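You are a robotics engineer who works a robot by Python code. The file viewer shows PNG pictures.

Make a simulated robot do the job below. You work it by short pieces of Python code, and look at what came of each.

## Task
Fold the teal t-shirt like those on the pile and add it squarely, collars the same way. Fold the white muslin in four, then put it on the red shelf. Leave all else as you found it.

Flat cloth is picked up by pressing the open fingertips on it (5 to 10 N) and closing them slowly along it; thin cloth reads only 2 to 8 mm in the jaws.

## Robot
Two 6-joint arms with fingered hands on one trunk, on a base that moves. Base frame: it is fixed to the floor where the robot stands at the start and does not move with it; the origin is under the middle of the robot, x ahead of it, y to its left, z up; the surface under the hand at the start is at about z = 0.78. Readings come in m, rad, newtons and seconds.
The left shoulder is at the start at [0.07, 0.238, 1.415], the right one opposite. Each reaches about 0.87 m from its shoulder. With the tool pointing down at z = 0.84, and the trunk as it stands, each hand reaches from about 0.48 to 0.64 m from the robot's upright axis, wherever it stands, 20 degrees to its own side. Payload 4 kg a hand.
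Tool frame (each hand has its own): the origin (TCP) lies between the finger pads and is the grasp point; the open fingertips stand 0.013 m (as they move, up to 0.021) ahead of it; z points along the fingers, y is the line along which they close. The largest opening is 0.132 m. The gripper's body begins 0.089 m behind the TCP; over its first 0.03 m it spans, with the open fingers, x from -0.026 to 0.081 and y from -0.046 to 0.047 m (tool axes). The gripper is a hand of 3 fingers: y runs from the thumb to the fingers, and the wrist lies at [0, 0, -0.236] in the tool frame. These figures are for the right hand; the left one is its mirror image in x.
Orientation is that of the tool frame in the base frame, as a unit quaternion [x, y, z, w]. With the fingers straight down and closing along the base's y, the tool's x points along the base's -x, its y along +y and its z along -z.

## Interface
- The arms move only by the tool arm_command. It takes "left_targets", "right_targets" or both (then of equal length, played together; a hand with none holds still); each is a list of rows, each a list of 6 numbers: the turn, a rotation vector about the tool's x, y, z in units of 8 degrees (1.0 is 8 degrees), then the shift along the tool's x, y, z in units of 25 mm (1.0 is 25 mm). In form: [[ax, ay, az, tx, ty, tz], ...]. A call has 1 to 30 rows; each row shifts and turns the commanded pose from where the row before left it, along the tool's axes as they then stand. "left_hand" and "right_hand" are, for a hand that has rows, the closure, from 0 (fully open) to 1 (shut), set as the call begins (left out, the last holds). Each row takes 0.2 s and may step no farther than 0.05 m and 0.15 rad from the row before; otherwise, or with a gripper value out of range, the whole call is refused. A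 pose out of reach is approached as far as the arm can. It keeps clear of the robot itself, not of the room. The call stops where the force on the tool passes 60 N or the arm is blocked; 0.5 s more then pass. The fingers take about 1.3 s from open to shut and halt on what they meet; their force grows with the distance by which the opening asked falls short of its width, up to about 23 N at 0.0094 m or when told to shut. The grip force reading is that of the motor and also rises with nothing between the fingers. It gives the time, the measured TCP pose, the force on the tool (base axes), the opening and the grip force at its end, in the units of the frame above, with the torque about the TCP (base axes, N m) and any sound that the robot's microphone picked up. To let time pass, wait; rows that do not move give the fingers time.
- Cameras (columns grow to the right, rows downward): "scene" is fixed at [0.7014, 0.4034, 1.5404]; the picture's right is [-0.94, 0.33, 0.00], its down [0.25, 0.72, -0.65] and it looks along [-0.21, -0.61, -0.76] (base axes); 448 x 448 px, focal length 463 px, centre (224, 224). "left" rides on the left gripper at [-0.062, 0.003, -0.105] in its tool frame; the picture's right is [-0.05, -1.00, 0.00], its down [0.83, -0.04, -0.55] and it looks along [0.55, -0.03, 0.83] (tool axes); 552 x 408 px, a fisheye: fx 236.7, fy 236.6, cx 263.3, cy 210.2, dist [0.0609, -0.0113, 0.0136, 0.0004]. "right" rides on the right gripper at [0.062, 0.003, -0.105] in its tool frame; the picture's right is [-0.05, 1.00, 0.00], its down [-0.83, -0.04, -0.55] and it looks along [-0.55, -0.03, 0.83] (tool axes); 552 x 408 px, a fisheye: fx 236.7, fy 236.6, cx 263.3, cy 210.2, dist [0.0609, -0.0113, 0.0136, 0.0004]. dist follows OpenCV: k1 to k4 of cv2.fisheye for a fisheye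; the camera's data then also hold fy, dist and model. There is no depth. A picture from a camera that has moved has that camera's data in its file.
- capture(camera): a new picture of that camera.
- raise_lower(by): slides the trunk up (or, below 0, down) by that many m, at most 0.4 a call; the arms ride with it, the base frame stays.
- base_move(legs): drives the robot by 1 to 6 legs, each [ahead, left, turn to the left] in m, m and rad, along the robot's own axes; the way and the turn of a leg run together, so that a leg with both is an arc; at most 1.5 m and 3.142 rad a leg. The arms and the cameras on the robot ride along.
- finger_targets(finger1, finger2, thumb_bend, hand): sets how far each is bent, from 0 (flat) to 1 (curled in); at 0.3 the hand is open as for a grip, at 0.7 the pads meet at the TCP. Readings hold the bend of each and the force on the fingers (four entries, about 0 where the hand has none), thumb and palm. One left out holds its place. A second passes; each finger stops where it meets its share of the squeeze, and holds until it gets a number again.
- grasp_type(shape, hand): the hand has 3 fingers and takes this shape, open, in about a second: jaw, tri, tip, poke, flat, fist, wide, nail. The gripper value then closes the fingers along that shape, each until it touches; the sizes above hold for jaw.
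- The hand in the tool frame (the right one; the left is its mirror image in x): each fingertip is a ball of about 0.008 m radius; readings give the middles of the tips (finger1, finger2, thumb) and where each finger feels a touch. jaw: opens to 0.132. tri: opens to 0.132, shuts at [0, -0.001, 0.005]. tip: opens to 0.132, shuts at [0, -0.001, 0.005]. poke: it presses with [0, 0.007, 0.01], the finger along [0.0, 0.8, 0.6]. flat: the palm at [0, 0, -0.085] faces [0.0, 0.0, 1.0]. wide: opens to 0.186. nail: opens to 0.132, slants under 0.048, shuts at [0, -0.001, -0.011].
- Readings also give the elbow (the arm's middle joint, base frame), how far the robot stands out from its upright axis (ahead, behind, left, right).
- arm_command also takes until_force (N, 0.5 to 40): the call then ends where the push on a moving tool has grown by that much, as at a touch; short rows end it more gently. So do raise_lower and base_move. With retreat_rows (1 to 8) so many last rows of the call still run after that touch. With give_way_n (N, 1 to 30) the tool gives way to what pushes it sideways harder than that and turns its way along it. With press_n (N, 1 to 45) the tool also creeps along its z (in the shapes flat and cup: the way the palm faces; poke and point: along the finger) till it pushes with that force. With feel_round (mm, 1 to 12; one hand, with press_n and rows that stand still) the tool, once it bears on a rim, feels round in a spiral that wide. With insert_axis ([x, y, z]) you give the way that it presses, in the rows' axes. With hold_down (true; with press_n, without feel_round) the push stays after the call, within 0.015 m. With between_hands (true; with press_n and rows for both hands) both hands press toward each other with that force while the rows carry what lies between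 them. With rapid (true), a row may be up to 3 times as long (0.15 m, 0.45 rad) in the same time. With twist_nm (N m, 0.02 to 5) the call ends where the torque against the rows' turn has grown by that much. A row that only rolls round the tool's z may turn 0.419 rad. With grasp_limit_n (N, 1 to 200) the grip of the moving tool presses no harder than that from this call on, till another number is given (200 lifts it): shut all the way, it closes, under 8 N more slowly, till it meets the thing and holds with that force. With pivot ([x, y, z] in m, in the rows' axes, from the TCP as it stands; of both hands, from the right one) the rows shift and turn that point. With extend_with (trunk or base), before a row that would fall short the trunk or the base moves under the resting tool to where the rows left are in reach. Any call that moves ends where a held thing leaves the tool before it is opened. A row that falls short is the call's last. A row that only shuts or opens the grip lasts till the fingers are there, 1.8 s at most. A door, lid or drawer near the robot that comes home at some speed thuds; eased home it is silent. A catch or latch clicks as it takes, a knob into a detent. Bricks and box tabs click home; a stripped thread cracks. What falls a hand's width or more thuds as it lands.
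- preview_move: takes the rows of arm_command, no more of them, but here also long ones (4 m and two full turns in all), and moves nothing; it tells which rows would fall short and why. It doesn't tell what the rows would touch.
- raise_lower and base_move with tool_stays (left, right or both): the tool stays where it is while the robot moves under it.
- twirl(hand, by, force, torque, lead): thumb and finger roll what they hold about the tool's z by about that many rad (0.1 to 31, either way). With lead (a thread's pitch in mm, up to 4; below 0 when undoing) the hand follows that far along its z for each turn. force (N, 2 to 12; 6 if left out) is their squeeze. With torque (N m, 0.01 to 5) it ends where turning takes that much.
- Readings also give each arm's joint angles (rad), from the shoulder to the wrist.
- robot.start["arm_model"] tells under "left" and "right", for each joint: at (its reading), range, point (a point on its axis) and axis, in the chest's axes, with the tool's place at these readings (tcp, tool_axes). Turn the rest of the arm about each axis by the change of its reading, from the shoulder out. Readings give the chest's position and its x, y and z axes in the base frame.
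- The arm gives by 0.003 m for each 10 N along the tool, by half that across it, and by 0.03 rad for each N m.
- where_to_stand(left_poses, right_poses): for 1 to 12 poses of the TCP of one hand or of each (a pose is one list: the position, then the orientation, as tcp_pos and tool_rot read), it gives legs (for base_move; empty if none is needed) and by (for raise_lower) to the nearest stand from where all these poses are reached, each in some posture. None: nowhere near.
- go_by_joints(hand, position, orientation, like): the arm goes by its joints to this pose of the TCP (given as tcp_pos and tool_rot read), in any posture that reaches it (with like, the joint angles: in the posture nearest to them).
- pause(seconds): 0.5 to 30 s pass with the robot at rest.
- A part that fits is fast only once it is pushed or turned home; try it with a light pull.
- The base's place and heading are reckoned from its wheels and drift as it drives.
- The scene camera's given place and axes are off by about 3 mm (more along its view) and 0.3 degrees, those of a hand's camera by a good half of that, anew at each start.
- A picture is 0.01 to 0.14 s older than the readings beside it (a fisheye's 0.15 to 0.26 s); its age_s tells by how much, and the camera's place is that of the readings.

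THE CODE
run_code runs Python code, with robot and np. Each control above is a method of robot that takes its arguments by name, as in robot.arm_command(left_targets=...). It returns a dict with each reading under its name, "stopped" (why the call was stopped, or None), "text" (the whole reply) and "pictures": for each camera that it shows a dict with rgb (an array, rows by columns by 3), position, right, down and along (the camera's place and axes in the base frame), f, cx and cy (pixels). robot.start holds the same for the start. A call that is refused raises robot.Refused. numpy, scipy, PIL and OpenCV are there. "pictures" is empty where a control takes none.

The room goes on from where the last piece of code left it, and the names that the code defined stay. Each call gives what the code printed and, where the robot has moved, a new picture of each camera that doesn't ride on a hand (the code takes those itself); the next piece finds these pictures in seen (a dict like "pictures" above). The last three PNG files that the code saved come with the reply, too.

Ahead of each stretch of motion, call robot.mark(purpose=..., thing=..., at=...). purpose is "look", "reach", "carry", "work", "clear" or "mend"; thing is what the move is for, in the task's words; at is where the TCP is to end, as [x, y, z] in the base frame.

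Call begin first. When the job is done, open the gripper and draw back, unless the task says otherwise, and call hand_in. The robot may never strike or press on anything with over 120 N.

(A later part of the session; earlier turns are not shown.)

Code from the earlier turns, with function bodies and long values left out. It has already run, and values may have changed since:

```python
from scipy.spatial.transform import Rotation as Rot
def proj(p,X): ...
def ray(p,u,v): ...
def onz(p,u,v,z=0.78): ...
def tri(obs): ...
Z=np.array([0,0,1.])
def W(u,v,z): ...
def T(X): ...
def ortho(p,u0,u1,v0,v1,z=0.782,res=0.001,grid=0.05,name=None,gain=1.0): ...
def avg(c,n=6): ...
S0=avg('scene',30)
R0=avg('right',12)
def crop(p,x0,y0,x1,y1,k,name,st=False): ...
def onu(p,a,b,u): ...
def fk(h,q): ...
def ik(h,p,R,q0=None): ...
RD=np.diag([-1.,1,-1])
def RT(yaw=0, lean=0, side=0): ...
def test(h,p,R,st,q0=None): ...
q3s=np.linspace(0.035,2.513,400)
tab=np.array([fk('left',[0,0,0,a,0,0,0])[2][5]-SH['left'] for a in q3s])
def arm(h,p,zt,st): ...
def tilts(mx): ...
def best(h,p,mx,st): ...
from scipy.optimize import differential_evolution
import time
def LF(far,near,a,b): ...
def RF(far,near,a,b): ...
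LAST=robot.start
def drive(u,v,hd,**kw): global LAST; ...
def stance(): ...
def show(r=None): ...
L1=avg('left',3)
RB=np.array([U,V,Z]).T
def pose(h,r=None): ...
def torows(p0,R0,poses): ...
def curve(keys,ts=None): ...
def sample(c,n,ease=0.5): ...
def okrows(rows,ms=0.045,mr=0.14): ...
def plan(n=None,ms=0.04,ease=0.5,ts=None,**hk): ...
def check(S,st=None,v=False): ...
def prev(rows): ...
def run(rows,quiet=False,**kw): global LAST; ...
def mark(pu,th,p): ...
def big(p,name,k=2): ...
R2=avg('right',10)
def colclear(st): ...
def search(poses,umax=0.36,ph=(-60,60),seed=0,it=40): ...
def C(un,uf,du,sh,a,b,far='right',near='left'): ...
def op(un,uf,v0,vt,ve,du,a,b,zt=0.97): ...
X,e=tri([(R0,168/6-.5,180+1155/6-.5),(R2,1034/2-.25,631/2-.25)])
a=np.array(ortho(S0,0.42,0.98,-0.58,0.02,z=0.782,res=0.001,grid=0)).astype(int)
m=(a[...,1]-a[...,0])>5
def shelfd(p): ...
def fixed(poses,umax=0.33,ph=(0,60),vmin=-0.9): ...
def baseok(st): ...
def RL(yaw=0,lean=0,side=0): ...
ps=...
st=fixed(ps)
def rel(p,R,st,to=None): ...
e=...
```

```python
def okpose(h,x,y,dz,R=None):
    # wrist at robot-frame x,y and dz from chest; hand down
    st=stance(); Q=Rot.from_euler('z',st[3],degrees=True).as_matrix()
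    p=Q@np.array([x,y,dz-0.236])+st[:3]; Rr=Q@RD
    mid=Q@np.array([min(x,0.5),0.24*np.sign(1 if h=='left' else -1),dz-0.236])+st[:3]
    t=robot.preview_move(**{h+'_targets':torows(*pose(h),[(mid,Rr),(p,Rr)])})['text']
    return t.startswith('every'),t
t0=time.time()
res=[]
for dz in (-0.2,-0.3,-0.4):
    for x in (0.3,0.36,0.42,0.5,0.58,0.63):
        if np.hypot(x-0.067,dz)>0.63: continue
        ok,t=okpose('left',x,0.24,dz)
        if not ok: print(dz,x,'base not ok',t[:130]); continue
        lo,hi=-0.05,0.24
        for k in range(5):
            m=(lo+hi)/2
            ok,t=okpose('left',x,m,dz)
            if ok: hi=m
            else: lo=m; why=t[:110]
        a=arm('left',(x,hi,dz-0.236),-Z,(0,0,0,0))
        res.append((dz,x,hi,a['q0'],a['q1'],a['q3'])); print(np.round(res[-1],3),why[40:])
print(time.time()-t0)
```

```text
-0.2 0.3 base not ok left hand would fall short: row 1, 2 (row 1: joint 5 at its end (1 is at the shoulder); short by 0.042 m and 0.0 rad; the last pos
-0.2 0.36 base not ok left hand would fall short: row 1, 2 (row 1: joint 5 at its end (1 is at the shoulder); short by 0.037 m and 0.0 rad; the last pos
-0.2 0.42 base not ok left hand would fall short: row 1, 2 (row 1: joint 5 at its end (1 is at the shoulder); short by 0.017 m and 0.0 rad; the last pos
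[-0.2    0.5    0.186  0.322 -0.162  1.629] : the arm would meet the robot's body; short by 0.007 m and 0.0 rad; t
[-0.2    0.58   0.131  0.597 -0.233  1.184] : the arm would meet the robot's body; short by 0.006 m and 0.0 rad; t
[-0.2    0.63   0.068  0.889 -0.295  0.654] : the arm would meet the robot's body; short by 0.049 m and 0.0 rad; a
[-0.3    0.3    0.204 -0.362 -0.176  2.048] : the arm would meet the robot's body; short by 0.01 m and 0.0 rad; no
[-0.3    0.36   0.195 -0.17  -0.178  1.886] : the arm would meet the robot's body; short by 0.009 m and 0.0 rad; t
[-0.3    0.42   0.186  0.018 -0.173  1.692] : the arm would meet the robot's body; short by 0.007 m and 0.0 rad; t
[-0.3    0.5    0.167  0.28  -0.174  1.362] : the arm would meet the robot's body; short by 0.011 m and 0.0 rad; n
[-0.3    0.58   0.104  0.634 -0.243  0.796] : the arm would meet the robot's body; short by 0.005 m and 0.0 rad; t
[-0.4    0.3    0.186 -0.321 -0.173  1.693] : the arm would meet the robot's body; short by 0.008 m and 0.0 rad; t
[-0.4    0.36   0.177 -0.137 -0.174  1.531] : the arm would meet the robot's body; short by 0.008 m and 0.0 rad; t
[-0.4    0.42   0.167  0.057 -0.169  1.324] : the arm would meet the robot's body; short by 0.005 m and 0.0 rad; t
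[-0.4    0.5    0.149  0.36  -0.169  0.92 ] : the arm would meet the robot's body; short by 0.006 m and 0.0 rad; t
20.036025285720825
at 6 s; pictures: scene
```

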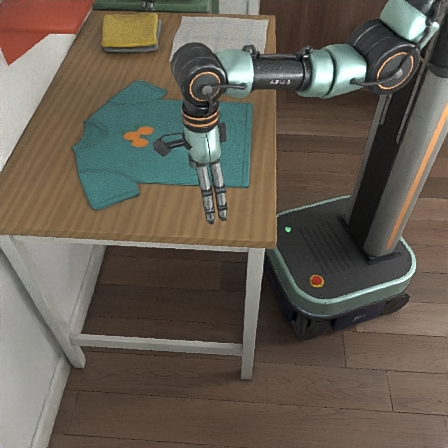

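```python
_arm=arm
def arm(h,p,zt,st):
    r=_arm(h,p,zt,st); b=-np.interp(r['q3'],q3s,tab[:,2])
    lim=-0.17-0.27*max(0,min(r['q0'],0.9)-0.39)
    r['in']=(r['q1']-lim)*b; r['m']=min(r['m'],r['in'])
    r['sh']=min(shelfd(r['el']+(r['w']-r['el'])*t)-(0.065 if t==1 else 0.05) for t in (0,.3,.5,.7,.85,1))
    return r
def fixed(poses,umax=0.34,ph=(0,60),vmin=-0.9):
    def ms(st):
        A=[arm(h,p,R[:,2],st) for h,p,R in poses]
        return [a['m'] for a in A]+[min(a['sh'] for a in A),baseok(st)+0.01,colclear(st)-0.035]
    r=differential_evolution(lambda st:-min(ms(st)),[(0,umax),(vmin,0),(1.2,1.47),ph],maxiter=60,popsize=15,seed=0,polish=False)
    print(r.x,np.round(ms(r.x),3)); return r.x
for fy,fl,uf,ny,nl,un in [(0,0,0.84,0,0,0.50),(0,0,0.84,0,10,0.50),(0,0,0.84,-10,15,0.50),(0,0,0.84,-10,20,0.50),(0,0,0.855,-10,15,0.50),(15,8,0.865,-15,15,0.50),(20,10,0.87,-15,20,0.50),(20,15,0.87,-20,20,0.50)]:
    ps=[('right',(uf,-0.193,0.795),RL(fy,fl)),('left',(un,-0.193,0.795),RL(ny,nl))]
    print(fy,fl,uf,ny,nl,end=' '); st=fixed(ps)
big(L1,'a.png')
```

```text
0 0 0.84 0 0 [ 0.34   -0.5996  1.2253 42.085 ] [-0.011 -0.011  0.035  0.06   0.012]
0 0 0.84 0 10 [ 0.3399 -0.601   1.2069 43.8987] [0.001 0.001 0.037 0.054 0.008]
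0 0 0.84 -10 15 [ 0.3371 -0.5926  1.2059 44.4794] [0.009 0.009 0.039 0.061 0.009]
0 0 0.84 -10 20 [ 0.332  -0.5846  1.201  44.3884] [0.015 0.015 0.041 0.07  0.015]
0 0 0.855 -10 15 [ 0.34   -0.5781  1.2035 42.6787] [0.009 0.009 0.028 0.074 0.011]
15 8 0.865 -15 15 [ 0.333  -0.5972  1.2145 44.9204] [0.012 0.012 0.043 0.059 0.012]
20 10 0.87 -15 20 [ 0.3248 -0.5974  1.2019 45.47  ] [0.019 0.019 0.041 0.063 0.019]
20 15 0.87 -20 20 [ 0.3183 -0.6143  1.2122 47.6105] [0.021 0.021 0.048 0.05  0.021]
at 6 s; pictures: a.png
```

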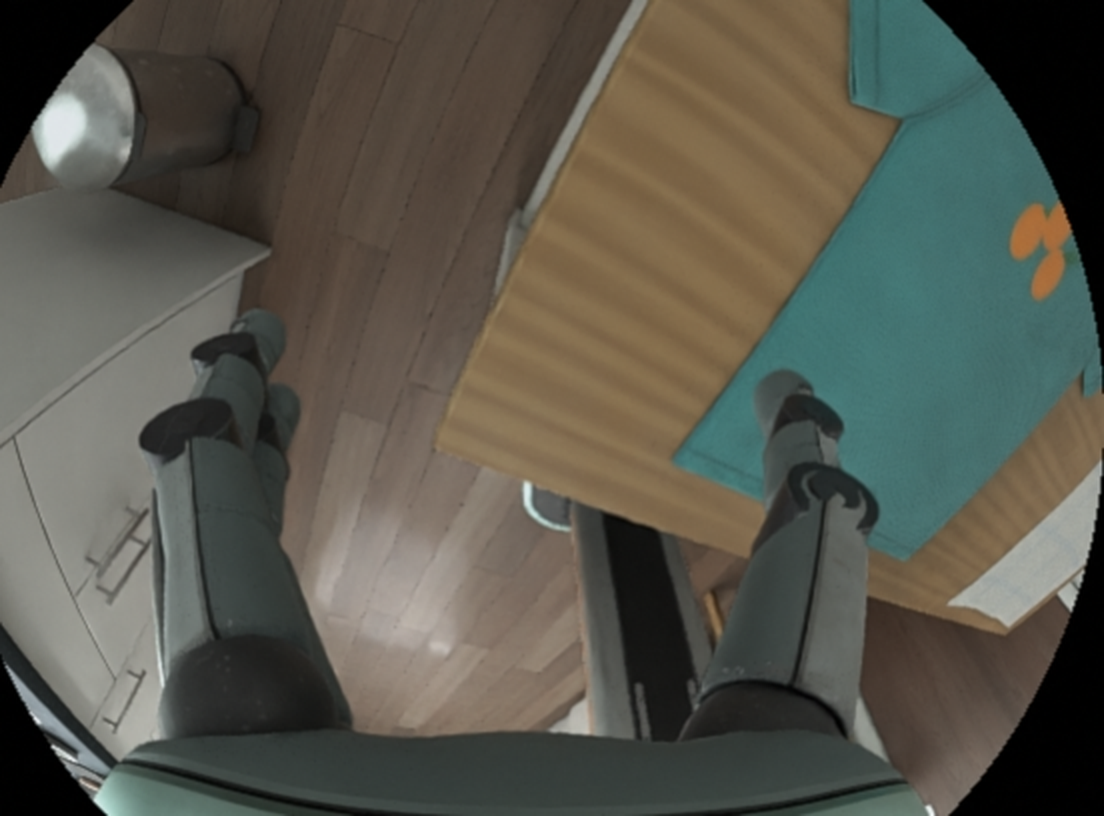

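```python
print('chair foot',T(onz(S0,1292/3,460/3,0)),T(onz(S0,1232/3,272/3,0)))
ps=[('right',(0.855,-0.193,0.795),RL(0,0)),('left',(0.50,-0.193,0.795),RL(-10,15,-3))]
st1=np.array([0.335,-0.578,1.215,43.0])
for h,p,R in ps: print(h,{k:np.round(v,3) for k,v in arm(h,p,R[:,2],st1).items()})
k={h:[rel(np.array(p)+[-0.01,0.0,0.0] if h=='right' else np.array(p)+[0,0.005,0],R,st1)] for h,p,R in ps}
print(k)
rows,S=plan(**k); check(S); prev(rows)
```

```text
chair foot [-0.4348 -1.1942  0.    ] [-0.4424 -1.7436  0.    ]
right {'reach': np.float64(0.013), 'q0': np.float64(0.958), 'q1': np.float64(-0.275), 'q3': np.float64(0.584), 'q5': np.float64(1.562), 'el': array([ 0.683, -0.457,  1.063]), 'w': array([ 0.855, -0.193,  1.031]), 'm': np.float64(0.005), 'in': np.float64(0.019), 'sh': np.float64(0.028)}
left {'reach': np.float64(0.291), 'q0': np.float64(-0.096), 'q1': np.float64(-0.085), 'q3': np.float64(2.177), 'q5': np.float64(1.964), 'el': array([ 0.239, -0.378,  0.895]), 'w': array([ 0.442, -0.17 ,  1.023]), 'm': np.float64(0.009), 'in': np.float64(0.014), 'sh': np.float64(0.387)}
{'right': [(array([ 0.7555, -0.2063,  0.995 ]), array([[-0.9355,  0.3533,  0.    ],
       [ 0.3533,  0.9355,  0.    ],
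       [ 0.    ,  0.    , -1.    ]]))], 'left': [(array([ 0.4345, -0.0797,  0.995 ]), array([[-0.8307,  0.5213,  0.1956],
       [ 0.493 ,  0.8519, -0.1769],
       [-0.2588, -0.0506, -0.9646]]))]}
right n 18 min margin 0.009 reach 0.017 q1 -0.29 q5 1.85 shelf wrist 0.178 elbow 0.415
left n 18 min margin 0.009 reach 0.104 q1 -0.06 q5 1.96 shelf wrist 0.485 elbow 0.657
every row is in reach
left fingertips at the last pose, as now bent (base frame): [[0.435, -0.21, 0.991], [0.421, -0.192, 0.984], [0.307, -0.287, 0.996]]
right fingertips at the last pose, as now bent (base frame): [[0.657, -0.424, 0.992], [0.674, -0.44, 0.992], [0.562, -0.54, 0.993]]
at 6 s; pictures: scene
```

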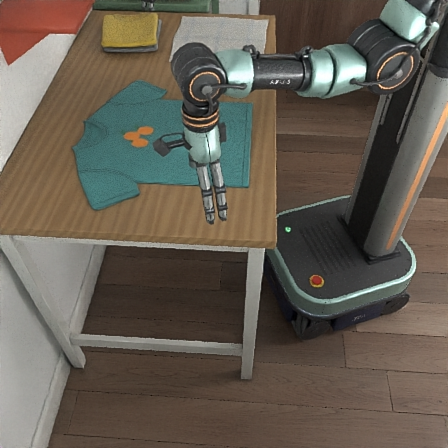

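```python
mark('reach','teal t-shirt',(0.845,-0.193,0.995))
run(rows,left_hand=0.6,right_hand=0.6)
print(LAST['left_fingertips'],LAST['right_fingertips'],LAST['left_bend'])
drive(0.326,-0.572,43.3)
R3=avg('right',5); L3=avg('left',5); big(R3,'a.png'); 
ortho(R3,0.35,1.1,-0.7,0.1,name='b.png'); ortho(L3,0.35,1.1,-0.7,0.1,name='c.png')
```

```text
t 10.4 stopped None stance [ 0.1424 -0.3863  1.415  22.3125]
  left [ 0.4338 -0.0795  0.9957] F [0.0, 0.4, -0.2] w 0.053 g 0.1 q [-0.1  -0.06  0.    2.2   0.2  -1.97  0.72]
  right [ 0.7557 -0.2066  0.9967] F [0.4, -0.3, 0.4] w 0.0536 g 0.0 q [ 0.87 -0.3   0.    0.76 -0.2  -1.64 -0.6 ]
[[-0.0117, 0.0334, 0.0047], [0.0118, 0.0344, 0.0048], [-0.0007, -0.0357, 0.004]] [[0.012, 0.034, 0.005], [-0.0126, 0.034, 0.0054], [-0.0008, -0.0364, 0.004]] [0.54, 0.54, 0.54]
t 12.9 stopped None stance [ 0.3306 -0.5705  1.415  43.6265]
  left [ 0.4854 -0.1804  0.9958] F [-0.3, 0.1, 0.1] w 0.053 g 0.0 q [-0.11 -0.05  0.    2.2   0.21 -1.96  0.73]
  right [ 0.8314 -0.1823  0.9968] F [0.5, -0.1, 0.3] w 0.0536 g 0.1 q [ 0.86 -0.3   0.    0.76 -0.2  -1.64 -0.6 ]
at 13 s; pictures: scene, a.png, b.png, c.png
```

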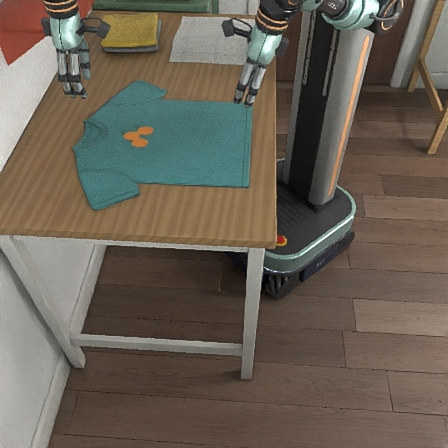

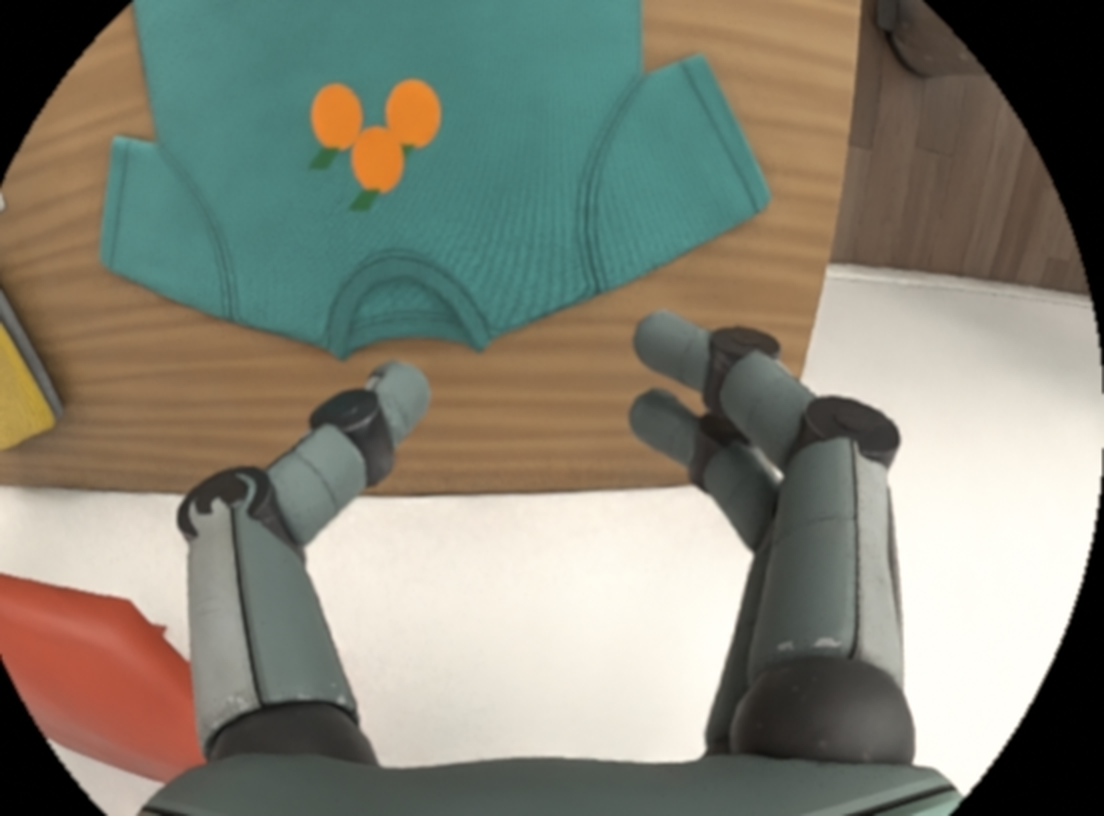

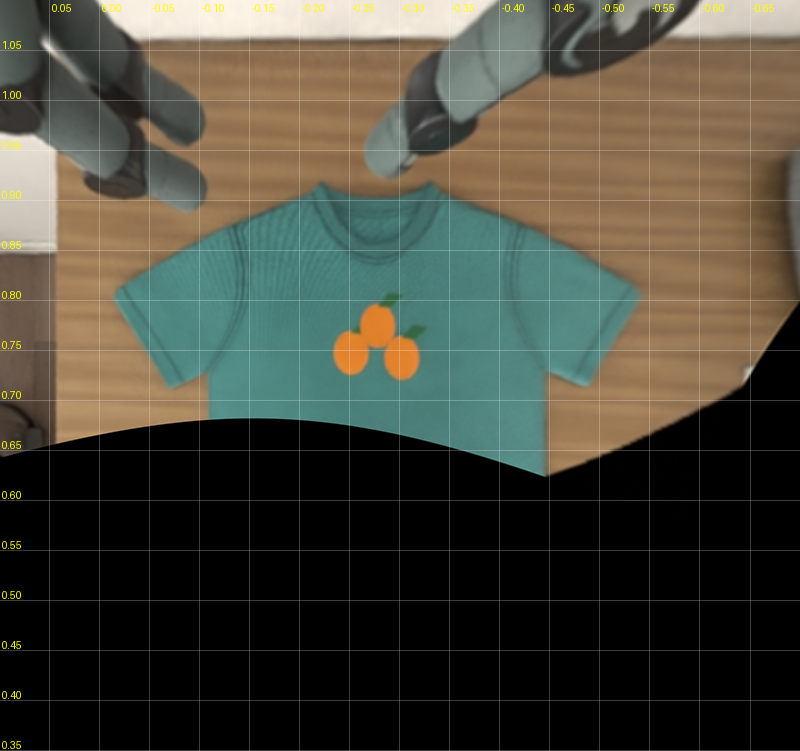

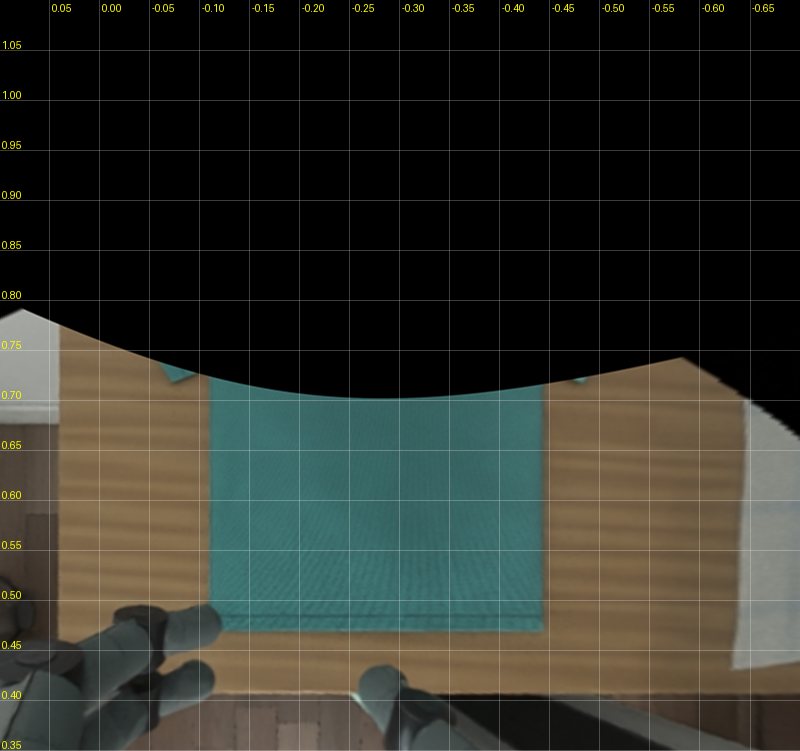

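```python
from scipy.optimize import brentq
def tips(a,h): 
    s=1 if h=='right' else -1
    return np.array([[0.012*s,a,0.005],[-0.012*s,a,0.005],[0,-a-0.001,0.004]])
def level(yaw,lean,a,h='left'):
    def f(sd):
        z=(tips(a,h)@RL(yaw,lean,sd).T)[:,2]; return min(z[0],z[1])-z[2]
    return brentq(f,-30,30)
st=stance()
for hgt in (1.215,1.24):
  st[2]=hgt
  print(hgt,{k:np.round(v,3) for k,v in arm('right',(0.845,-0.19,0.797),-Z,st).items() if k in('reach','in','sh','q5')})
  for yaw in (-10,-20,-30):
    for lean in (10,15,20):
        sd=level(yaw,lean,0.032); R=RL(yaw,lean,sd)
        print(yaw,lean,round(sd,1),round(level(yaw,lean,0.016),1),{k:float(np.round(v,3)) for k,v in arm('left',(0.493,-0.19,0.797),R[:,2],st).items() if k in('in','q5')})
```

```text
1.215 {'reach': np.float64(0.022), 'q5': np.float64(1.625), 'in': np.float64(0.018), 'sh': np.float64(0.04)}
-10 10 2.7 5.4 {'q5': 1.925, 'in': -0.024}
-10 15 3.7 7.3 {'q5': 1.867, 'in': -0.011}
-10 20 4.7 9.3 {'q5': 1.785, 'in': 0.001}
-20 10 2.7 5.4 {'q5': 1.961, 'in': -0.018}
-20 15 3.7 7.3 {'q5': 1.91, 'in': -0.003}
-20 20 4.7 9.3 {'q5': 1.829, 'in': 0.012}
-30 10 2.7 5.4 {'q5': 1.995, 'in': -0.012}
-30 15 3.7 7.3 {'q5': 1.951, 'in': 0.005}
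-30 20 4.7 9.3 {'q5': 1.872, 'in': 0.022}
1.24 {'reach': np.float64(0.014), 'q5': np.float64(1.535), 'in': np.float64(0.025), 'sh': np.float64(0.039)}
-10 10 2.7 5.4 {'q5': 1.846, 'in': -0.021}
-10 15 3.7 7.3 {'q5': 1.782, 'in': -0.009}
-10 20 4.7 9.3 {'q5': 1.697, 'in': 0.003}
-20 10 2.7 5.4 {'q5': 1.88, 'in': -0.015}
-20 15 3.7 7.3 {'q5': 1.824, 'in': 0.0}
-20 20 4.7 9.3 {'q5': 1.743, 'in': 0.015}
-30 10 2.7 5.4 {'q5': 1.912, 'in': -0.01}
-30 15 3.7 7.3 {'q5': 1.866, 'in': 0.008}
-30 20 4.7 9.3 {'q5': 1.789, 'in': 0.024}
at 13 s; pictures: none, as the robot has not moved
```

```python
def lift(by,**kw):
    global LAST
    LAST=robot.raise_lower(by=float(by),**kw); show(); return LAST
mark('reach','teal t-shirt',(0.845,-0.19,0.797))
lift(-0.172)
RN=RL(-20,18,4.6)
rows,S=plan(ms=0.012,right=[((0.845,-0.19,0.803),RL())],left=[((0.495,-0.19,0.806),RN)]); check(S); prev(rows)
run(rows)
print(LAST['left_finger forces'],LAST['right_finger forces'])
R4=avg('right',3); L4=avg('left',3); big(R4,'a.png'); big(L4,'b.png')
```

```text
t 15.6 stopped None stance [ 0.3305 -0.5704  1.2431 43.6265]
  left [ 0.4854 -0.1802  0.8246] F [0.3, 0.2, 0.2] w 0.053 g 0.0 q [-0.1  -0.05  0.    2.2   0.21 -1.97  0.73]
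  right [ 0.8307 -0.1827  0.8256] F [0.5, 0.2, 0.7] w 0.0536 g 0.1 q [ 0.86 -0.3   0.    0.76 -0.2  -1.64 -0.6 ]
right n 3 min margin 0.005 reach 0.015 q1 -0.29 q5 1.61 shelf wrist 0.123 elbow 0.201
left n 3 min margin 0.006 reach 0.296 q1 -0.13 q5 1.92 shelf wrist 0.469 elbow 0.657
every row is in reach
left fingertips at the last pose, as now bent (base frame): [[0.413, -0.352, 0.807], [0.397, -0.336, 0.799], [0.359, -0.395, 0.799]]
right fingertips at the last pose, as now bent (base frame): [[0.706, -0.469, 0.797], [0.728, -0.478, 0.797], [0.69, -0.538, 0.798]]
t 16.6 stopped None stance [ 0.3305 -0.5704  1.2431 43.6265]
  left [ 0.4948 -0.1907  0.8061] F [-0.4, 0.4, 0.1] w 0.053 g 0.0 q [-0.2  -0.14  0.    2.21  0.12 -1.8   0.47]
  right [ 0.8451 -0.1898  0.8025] F [0.4, 0.3, 1.1] w 0.0536 g 0.1 q [ 0.89 -0.27  0.    0.66 -0.17 -1.56 -0.6 ]
[0.0, 0.0, 0.0, 0.0, 0.0, 0.0] [0.0, 0.1, 0.0, 0.0, 0.0, 0.0]
at 17 s; pictures: scene, a.png, b.png
```

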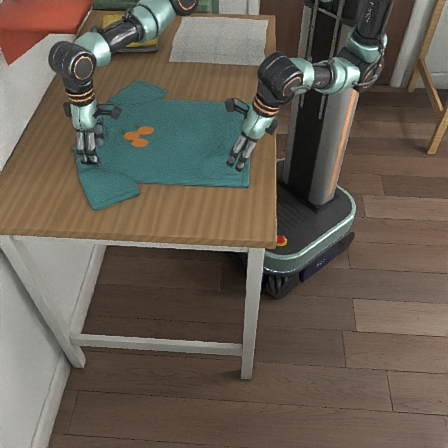

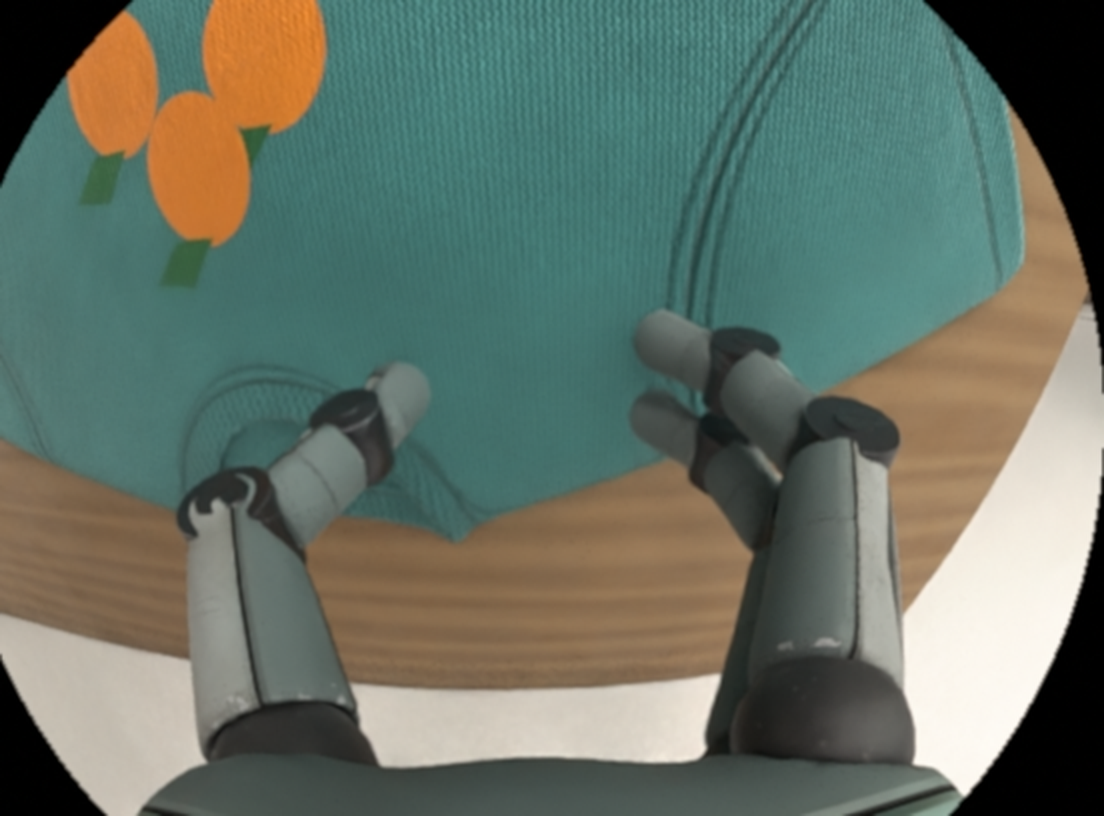

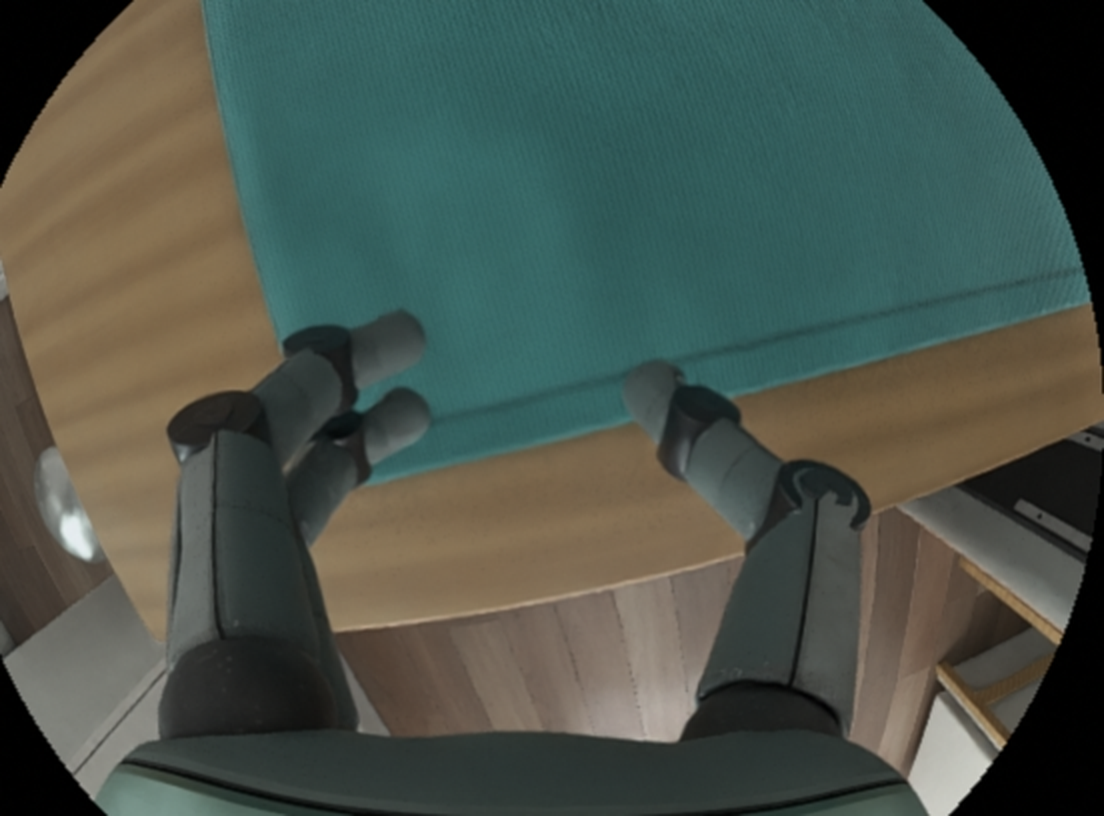

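```python
Z6=[0.]*6
def ff():
    for h in ['left','right']: print(' ',h,'fingers',LAST[h+'_finger forces'],'tips',np.round(np.array(LAST[h+'_fingertips']),4).tolist(),'tipz',np.round([ (pose(h)[0]+pose(h)[1]@np.array(t))[2] for t in LAST[h+'_fingertips']],4))
mark('work','teal t-shirt',(0.845,-0.19,0.795))
rows,S=plan(n=2,right=[((0.845,-0.19,0.799),RL())],left=[((0.499,-0.19,0.802),RN)])
for h in rows: rows[h]+= [Z6]*4
run(rows,press_n=7); ff()
```

```text
t 18.1 stopped None stance [ 0.3305 -0.5704  1.2432 43.6265]
  left [ 0.5002 -0.1902  0.7981] F [-1.0, 0.7, 8.3] w 0.0527 g 0.1 q [-0.2  -0.14  0.    2.17  0.12 -1.77  0.47]
  right [ 0.8455 -0.1897  0.7958] F [-0.5, 0.1, 7.8] w 0.0518 g 0.0 q [ 0.9  -0.26  0.    0.61 -0.16 -1.52 -0.59]
  left fingers [0.0, 0.1, 0.0, 0.1, 7.3, 0.1] tips [[-0.0117, 0.0334, 0.0047], [0.0118, 0.0344, 0.0048], [-0.0007, -0.0357, 0.004]] tipz [0.7998 0.7924 0.7919]
  right fingers [0.0, 0.0, 0.0, 0.0, 0.0, 0.0] tips [[0.012, 0.034, 0.005], [-0.0126, 0.034, 0.0054], [-0.0008, -0.0364, 0.004]] tipz [0.791  0.7907 0.7916]
at 18 s; pictures: scene
```

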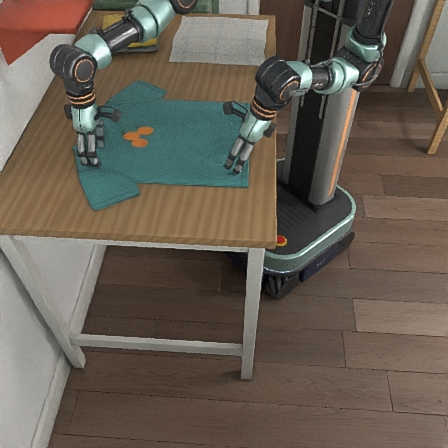

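```python
print(LAST['text'])
def cop(h):
    F=RB.T@np.array(LAST[h+'_force']); M=RB.T@np.array(LAST[h+'_moment']); r=np.cross(F,M)/(F@F); return pose(h)[1].T@r
for h in ['left','right']: print(h,cop(h))
```

```text
clock: 18.1
left_tcp_pos: [0.3861, -0.3705, 0.7981]
left_tool_rot: [0.354, 0.921, -0.022, 0.161]
left_force: [-1.0, 0.7, 8.3]
left_mean force: [-1.42, 0.73, 7.08]
left_moment: [-0.22, 0.25, -0.05]
left_width: 0.0527
left_grip_force: 0.1
left_shape: jaw
left_bend: [0.54, 0.54, 0.54]
left_finger forces: [0.0, 0.1, 0.0, 0.1, 7.3, 0.1]
left_fingertips: [[-0.0117, 0.0334, 0.0047], [0.0118, 0.0344, 0.0048], [-0.0007, -0.0357, 0.004]]
left_touch: [-, -, [0.0044, -0.0386, 0.0134]]
left_joint angles: [-0.197, -0.145, 0.0, 2.175, 0.115, -1.768, 0.468]
left_elbow: [0.045, -0.461, 0.927]
right_tcp_pos: [0.7042, -0.505, 0.7958]
right_tool_rot: [0.201, 0.98, 0.003, 0.002]
right_force: [-0.5, 0.1, 7.8]
right_mean force: [0.26, -0.07, 6.34]
right_moment: [0.04, 0.05, 0.03]
right_width: 0.0518
right_grip_force: 0.0
right_shape: jaw
right_bend: [0.54, 0.54, 0.54]
right_finger forces: [0.0, 0.0, 0.0, 0.0, 0.0, 0.0]
right_fingertips: [[0.012, 0.034, 0.005], [-0.0126, 0.034, 0.0054], [-0.0008, -0.0364, 0.004]]
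right_joint angles: [0.901, -0.264, 0.0, 0.613, -0.161, -1.524, -0.592]
right_elbow: [0.441, -0.681, 1.075]
left joints allow a turn about the tool's z of: [3.316, -2.443]
right joints allow a turn about the tool's z of: [3.491, -2.269]
trunk travel left (down, up): [-0.689, 0.251]
robot x, y, heading: [0.0814, -0.6542, 0.36]
stands out: [0.7, 0.25, 0.3, 0.3]
chest position: [0.0778, -0.6526, 1.2432]
chest axes: [[0.9364, 0.351, -0.0007], [-0.351, 0.9364, -0.0003], [0.0005, 0.0005, 1.0]]
left [ 0.0041 -0.0398 -0.003 ]
right [0.0079 0.0024 0.0005]
at 18 s; pictures: none, as the robot has not moved
```

```python
def rx(d): return [-d/8,0,0,0,0,0]
run({'left':[rx(-1.3),Z6,Z6],'right':[Z6]*3},press_n=7,quiet=True); print('level',cop('left'),cop('right'),LAST['left_force'],LAST['right_force'])
if -0.03<cop('left')[1]<0.03:
    for c,d in [(0.7,0.7),(0.8,1.1),(0.9,0.8)]:
        run({'left':[rx(d),Z6],'right':[Z6]*2},press_n=7,left_hand=c,right_hand=c,quiet=True)
        print(c,LAST['stopped'],cop('left'),cop('right'),LAST['left_force'],LAST['right_force'],LAST['left_width'],LAST['right_width'],LAST['left_grip_force'],LAST['right_grip_force'])
    show()
R4=avg('right',2); L4=avg('left',2); big(R4,'a.png'); big(L4,'b.png')
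```

```text
level [ 0.0006 -0.0157 -0.0009] [ 0.0147  0.0109 -0.0009] [-0.5, 0.4, 6.1] [-0.6, -0.7, 5.8]
0.7 None [-0.0128  0.0135  0.011 ] [ 0.0162 -0.0177 -0.0075] [0.7, 0.9, 2.7] [0.6, 1.5, 3.8] 0.0322 0.0341 10.2 11.2
0.8 None [-0.0008  0.0063  0.0013] [ 0.0043 -0.0046 -0.0005] [0.5, 0.2, 7.7] [0.1, 1.1, 7.8] 0.0232 0.0223 1.5 0.9
0.9 None [-0.0041  0.0076  0.0053] [ 0.0096 -0.008  -0.0014] [1.3, 0.4, 4.5] [0.3, 1.3, 5.8] 0.013 0.0136 7.2 9.5
t 22.1 stopped None stance [ 0.3305 -0.5704  1.2431 43.6265]
  left [ 0.5014 -0.1895  0.7957] F [1.3, 0.4, 4.5] w 0.013 g 7.2 q [-0.22 -0.18  0.    2.18  0.07 -1.73  0.44]
  right [ 0.8458 -0.1894  0.7934] F [0.3, 1.3, 5.8] w 0.0136 g 9.5 q [ 0.91 -0.26  0.    0.6  -0.16 -1.52 -0.59]
at 22 s; pictures: scene, a.png, b.png
```

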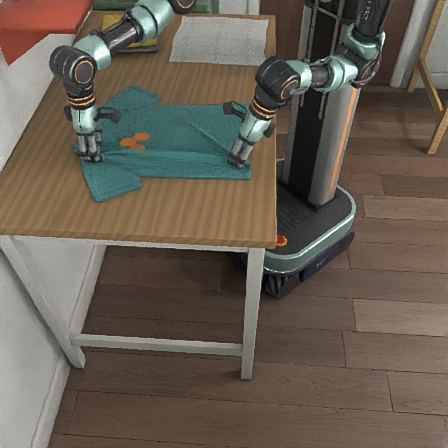

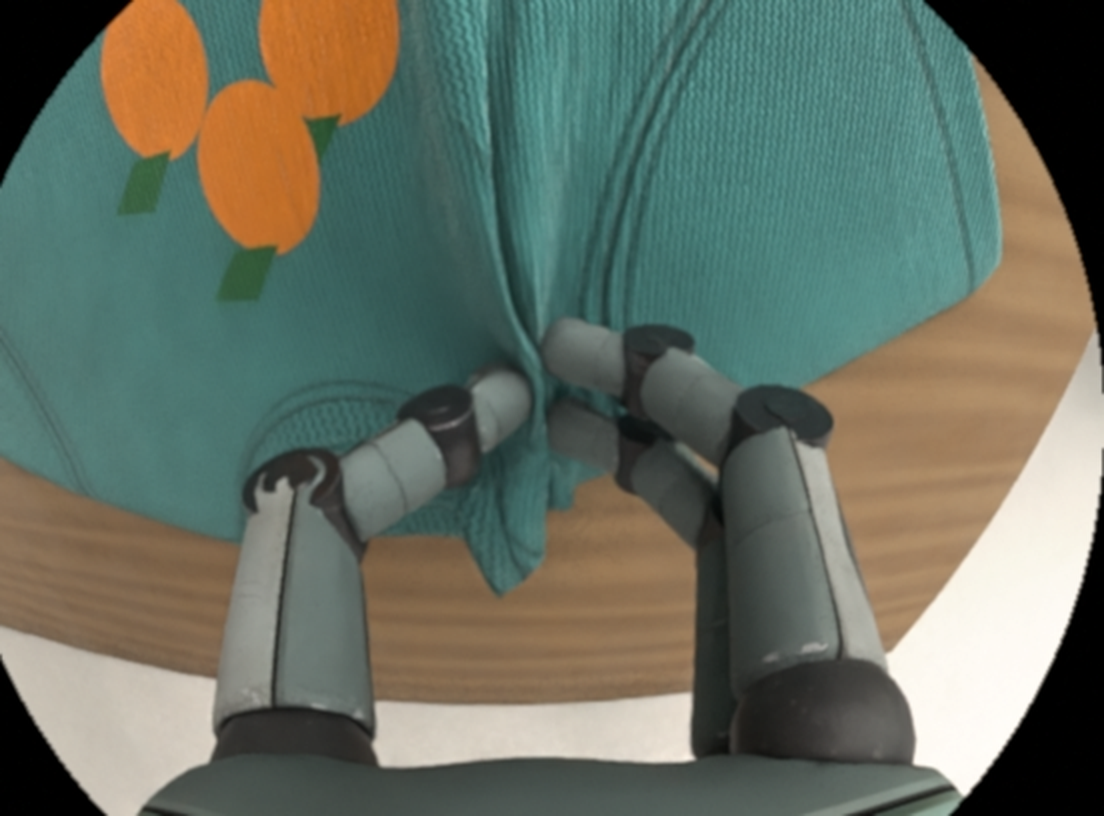

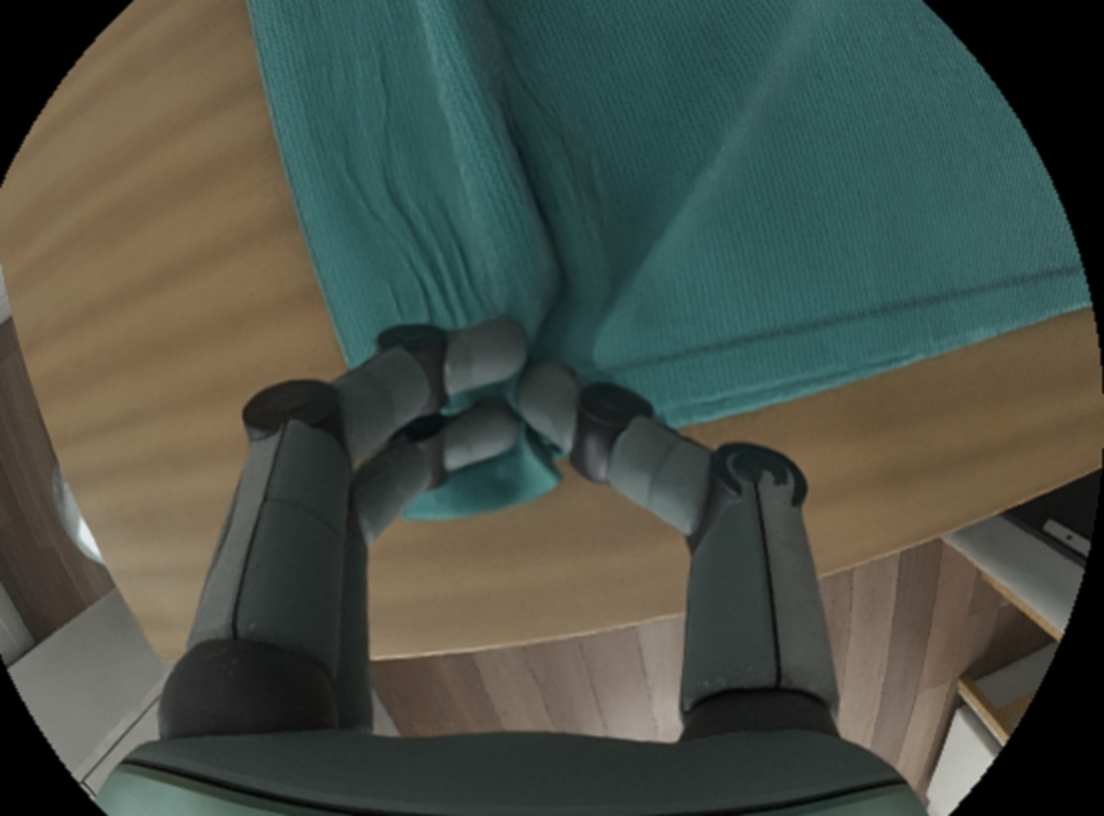

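```python
run({'left':[Z6]*3,'right':[Z6]*3},press_n=5,left_hand=1,right_hand=1); ff()
pl,Rl=pose('left'); pr,Rr=pose('right')
mark('work','teal t-shirt',pr+[0,0,0.05])
rows,S=plan(ms=0.015,right=[(pr+[-0.003,0,0.05],Rr)],left=[(pl+[0,0,0.05],RL(-15,22,0))]); check(S)
run(rows)
R4=avg('right',2); L4=avg('left',2); big(R4,'a.png'); big(L4,'b.png'); S1=avg('scene',6); crop(S1,40,40,300,240,5,'c.png')
```

```text
t 23.2 stopped None stance [ 0.3305 -0.5704  1.2431 43.6265]
  left [ 0.5017 -0.189   0.7964] F [1.5, 0.7, 5.5] w 0.0053 g 23.3 q [-0.22 -0.18  0.    2.18  0.07 -1.73  0.44]
  right [ 0.8458 -0.1896  0.7941] F [0.1, 1.6, 5.1] w 0.0105 g 23.3 q [ 0.91 -0.26  0.    0.6  -0.16 -1.52 -0.59]
  left fingers [0.0, 0.0, 0.0, 0.0, 0.0, 0.1] tips [[-0.0123, 0.0002, 0.0017], [0.0126, 0.0051, 0.0023], [0.0001, -0.0003, -0.0017]] tipz [0.7986 0.7909 0.7979]
  right fingers [0.0, 0.1, 0.0, 0.0, 0.0, 0.0] tips [[0.0115, 0.0106, 0.003], [-0.0117, 0.0101, 0.0041], [-0.0004, -0.0074, 0.0015]] tipz [0.7911 0.79   0.7926]
right n 5 min margin 0.007 reach 0.015 q1 -0.28 q5 1.69 shelf wrist 0.123 elbow 0.201
left n 5 min margin 0.003 reach 0.295 q1 -0.15 q5 1.92 shelf wrist 0.466 elbow 0.656
t 24.7 stopped None stance [ 0.3305 -0.5704  1.2431 43.6265]
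  left [ 0.5011 -0.19    0.8439] F [0.2, 0.4, -0.6] w 0.0 g 10.3 q [-0.13 -0.04  0.    2.26  0.3  -1.92  0.68]
  right [ 0.8423 -0.1908  0.8413] F [0.1, 0.3, 0.2] w 0.0096 g 23.1 q [ 0.87 -0.29  0.    0.81 -0.18 -1.7  -0.61]
at 25 s; pictures: scene, a.png, b.png, c.png
```

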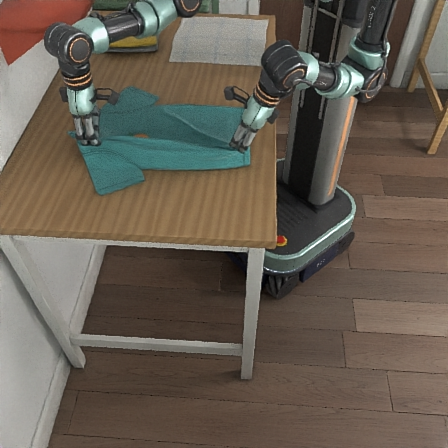

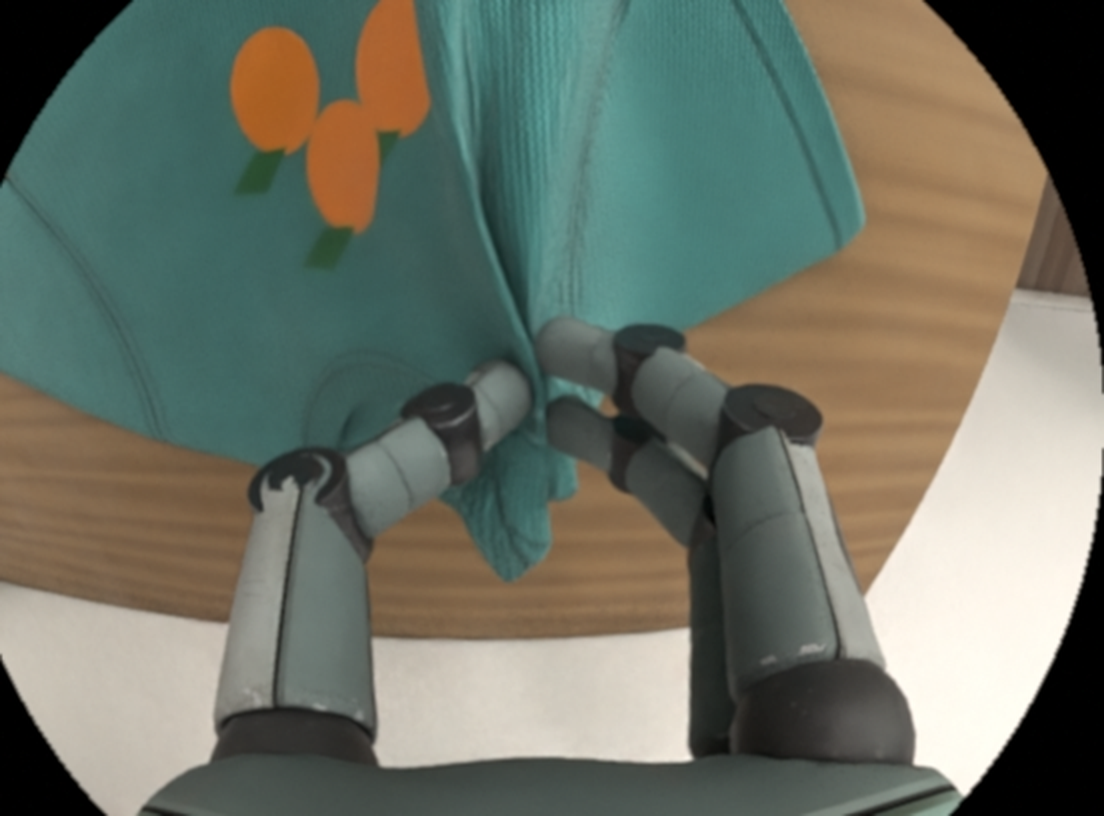

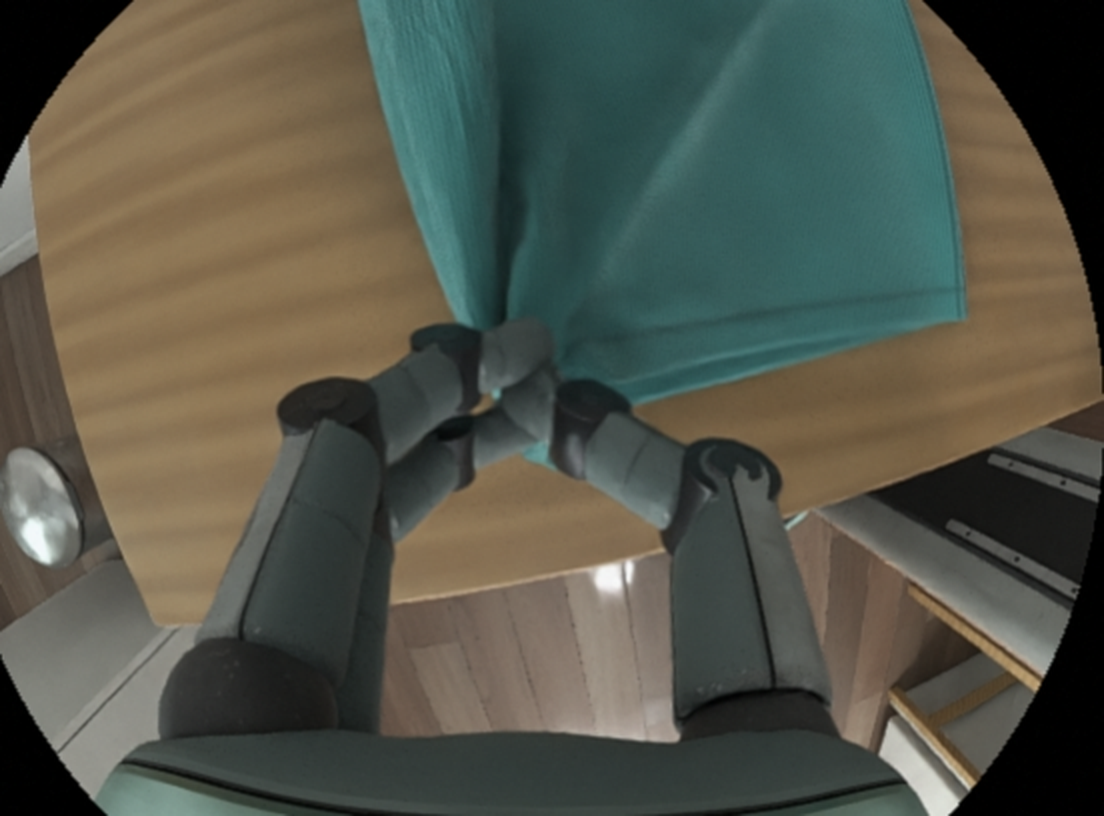

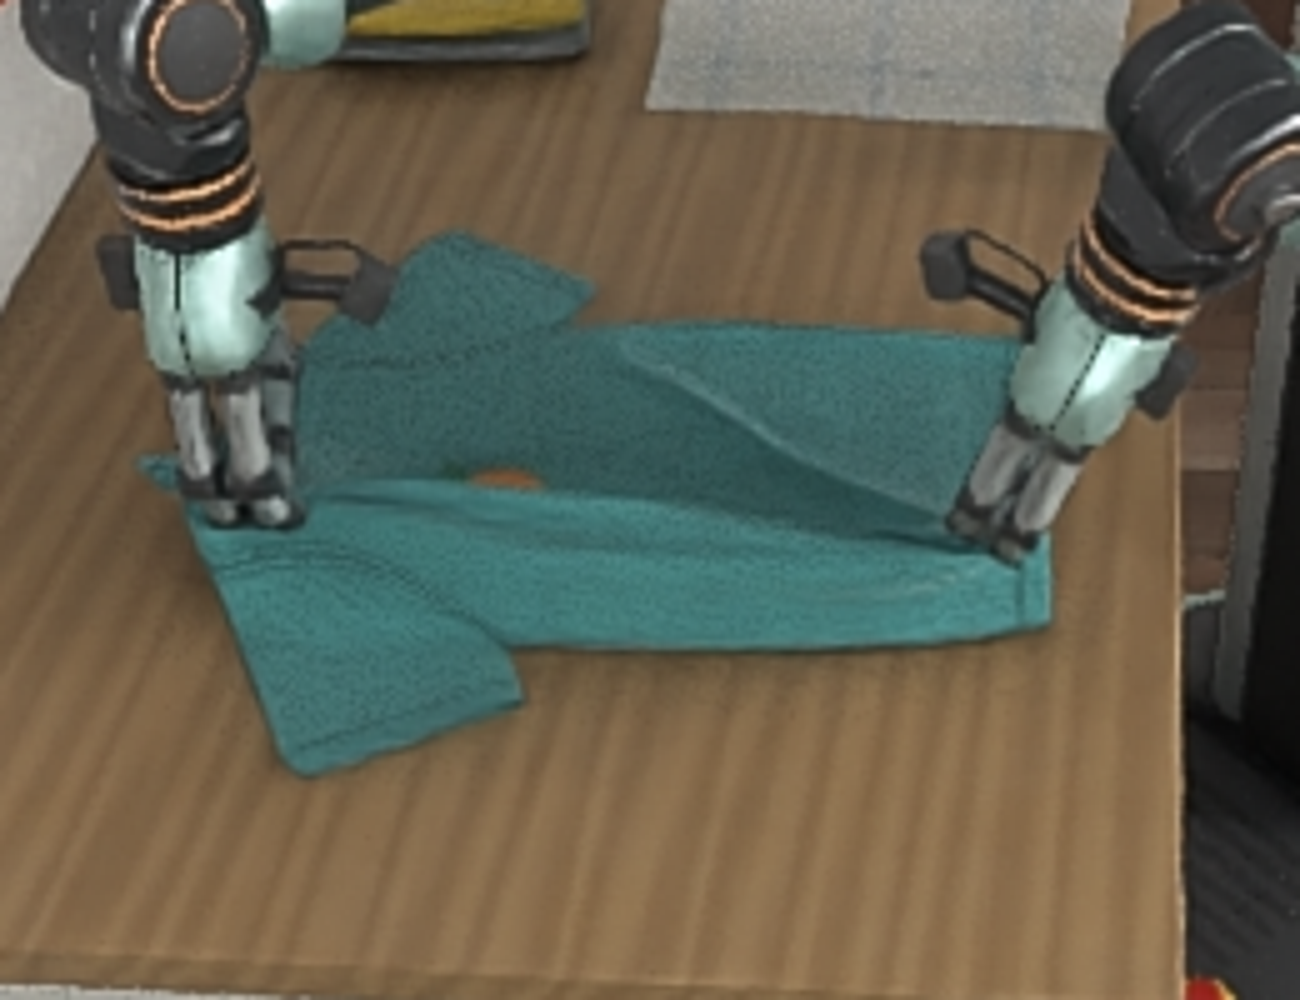

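```python
mark('work','teal t-shirt',pose('right')[0]+[0,0,0.13])
lift(0.13); ff()
R4=avg('right',2); L4=avg('left',4); big(R4,'a.png'); big(L4,'b.png'); S1=avg('scene',6); crop(S1,40,10,300,210,5,'c.png')
```

```text
t 27.1 stopped None stance [ 0.3305 -0.5704  1.373  43.6265]
  left [ 0.5013 -0.189   0.973 ] F [0.0, 0.4, -0.4] w 0.0 g 10.7 q [-0.13 -0.04  0.    2.26  0.3  -1.91  0.68]
  right [ 0.8421 -0.1901  0.9699] F [-0.1, -0.1, 0.8] w 0.0096 g 22.7 q [ 0.87 -0.29  0.    0.81 -0.18 -1.7  -0.61]
  left fingers [0.1, 0.0, 0.0, 0.0, 0.0, 0.0] tips [[-0.0122, 0.0018, 0.0028], [0.0125, 0.0019, 0.0025], [0.0004, -0.0014, 0.0009]] tipz [0.975 0.966 0.972]
  right fingers [0.1, 0.0, 0.0, 0.0, 0.0, 0.0] tips [[0.0116, 0.0088, 0.0036], [-0.0117, 0.0101, 0.0041], [-0.0004, -0.0074, 0.0015]] tipz [0.9663 0.9658 0.9684]
at 28 s; pictures: scene, a.png, b.png, c.png
```

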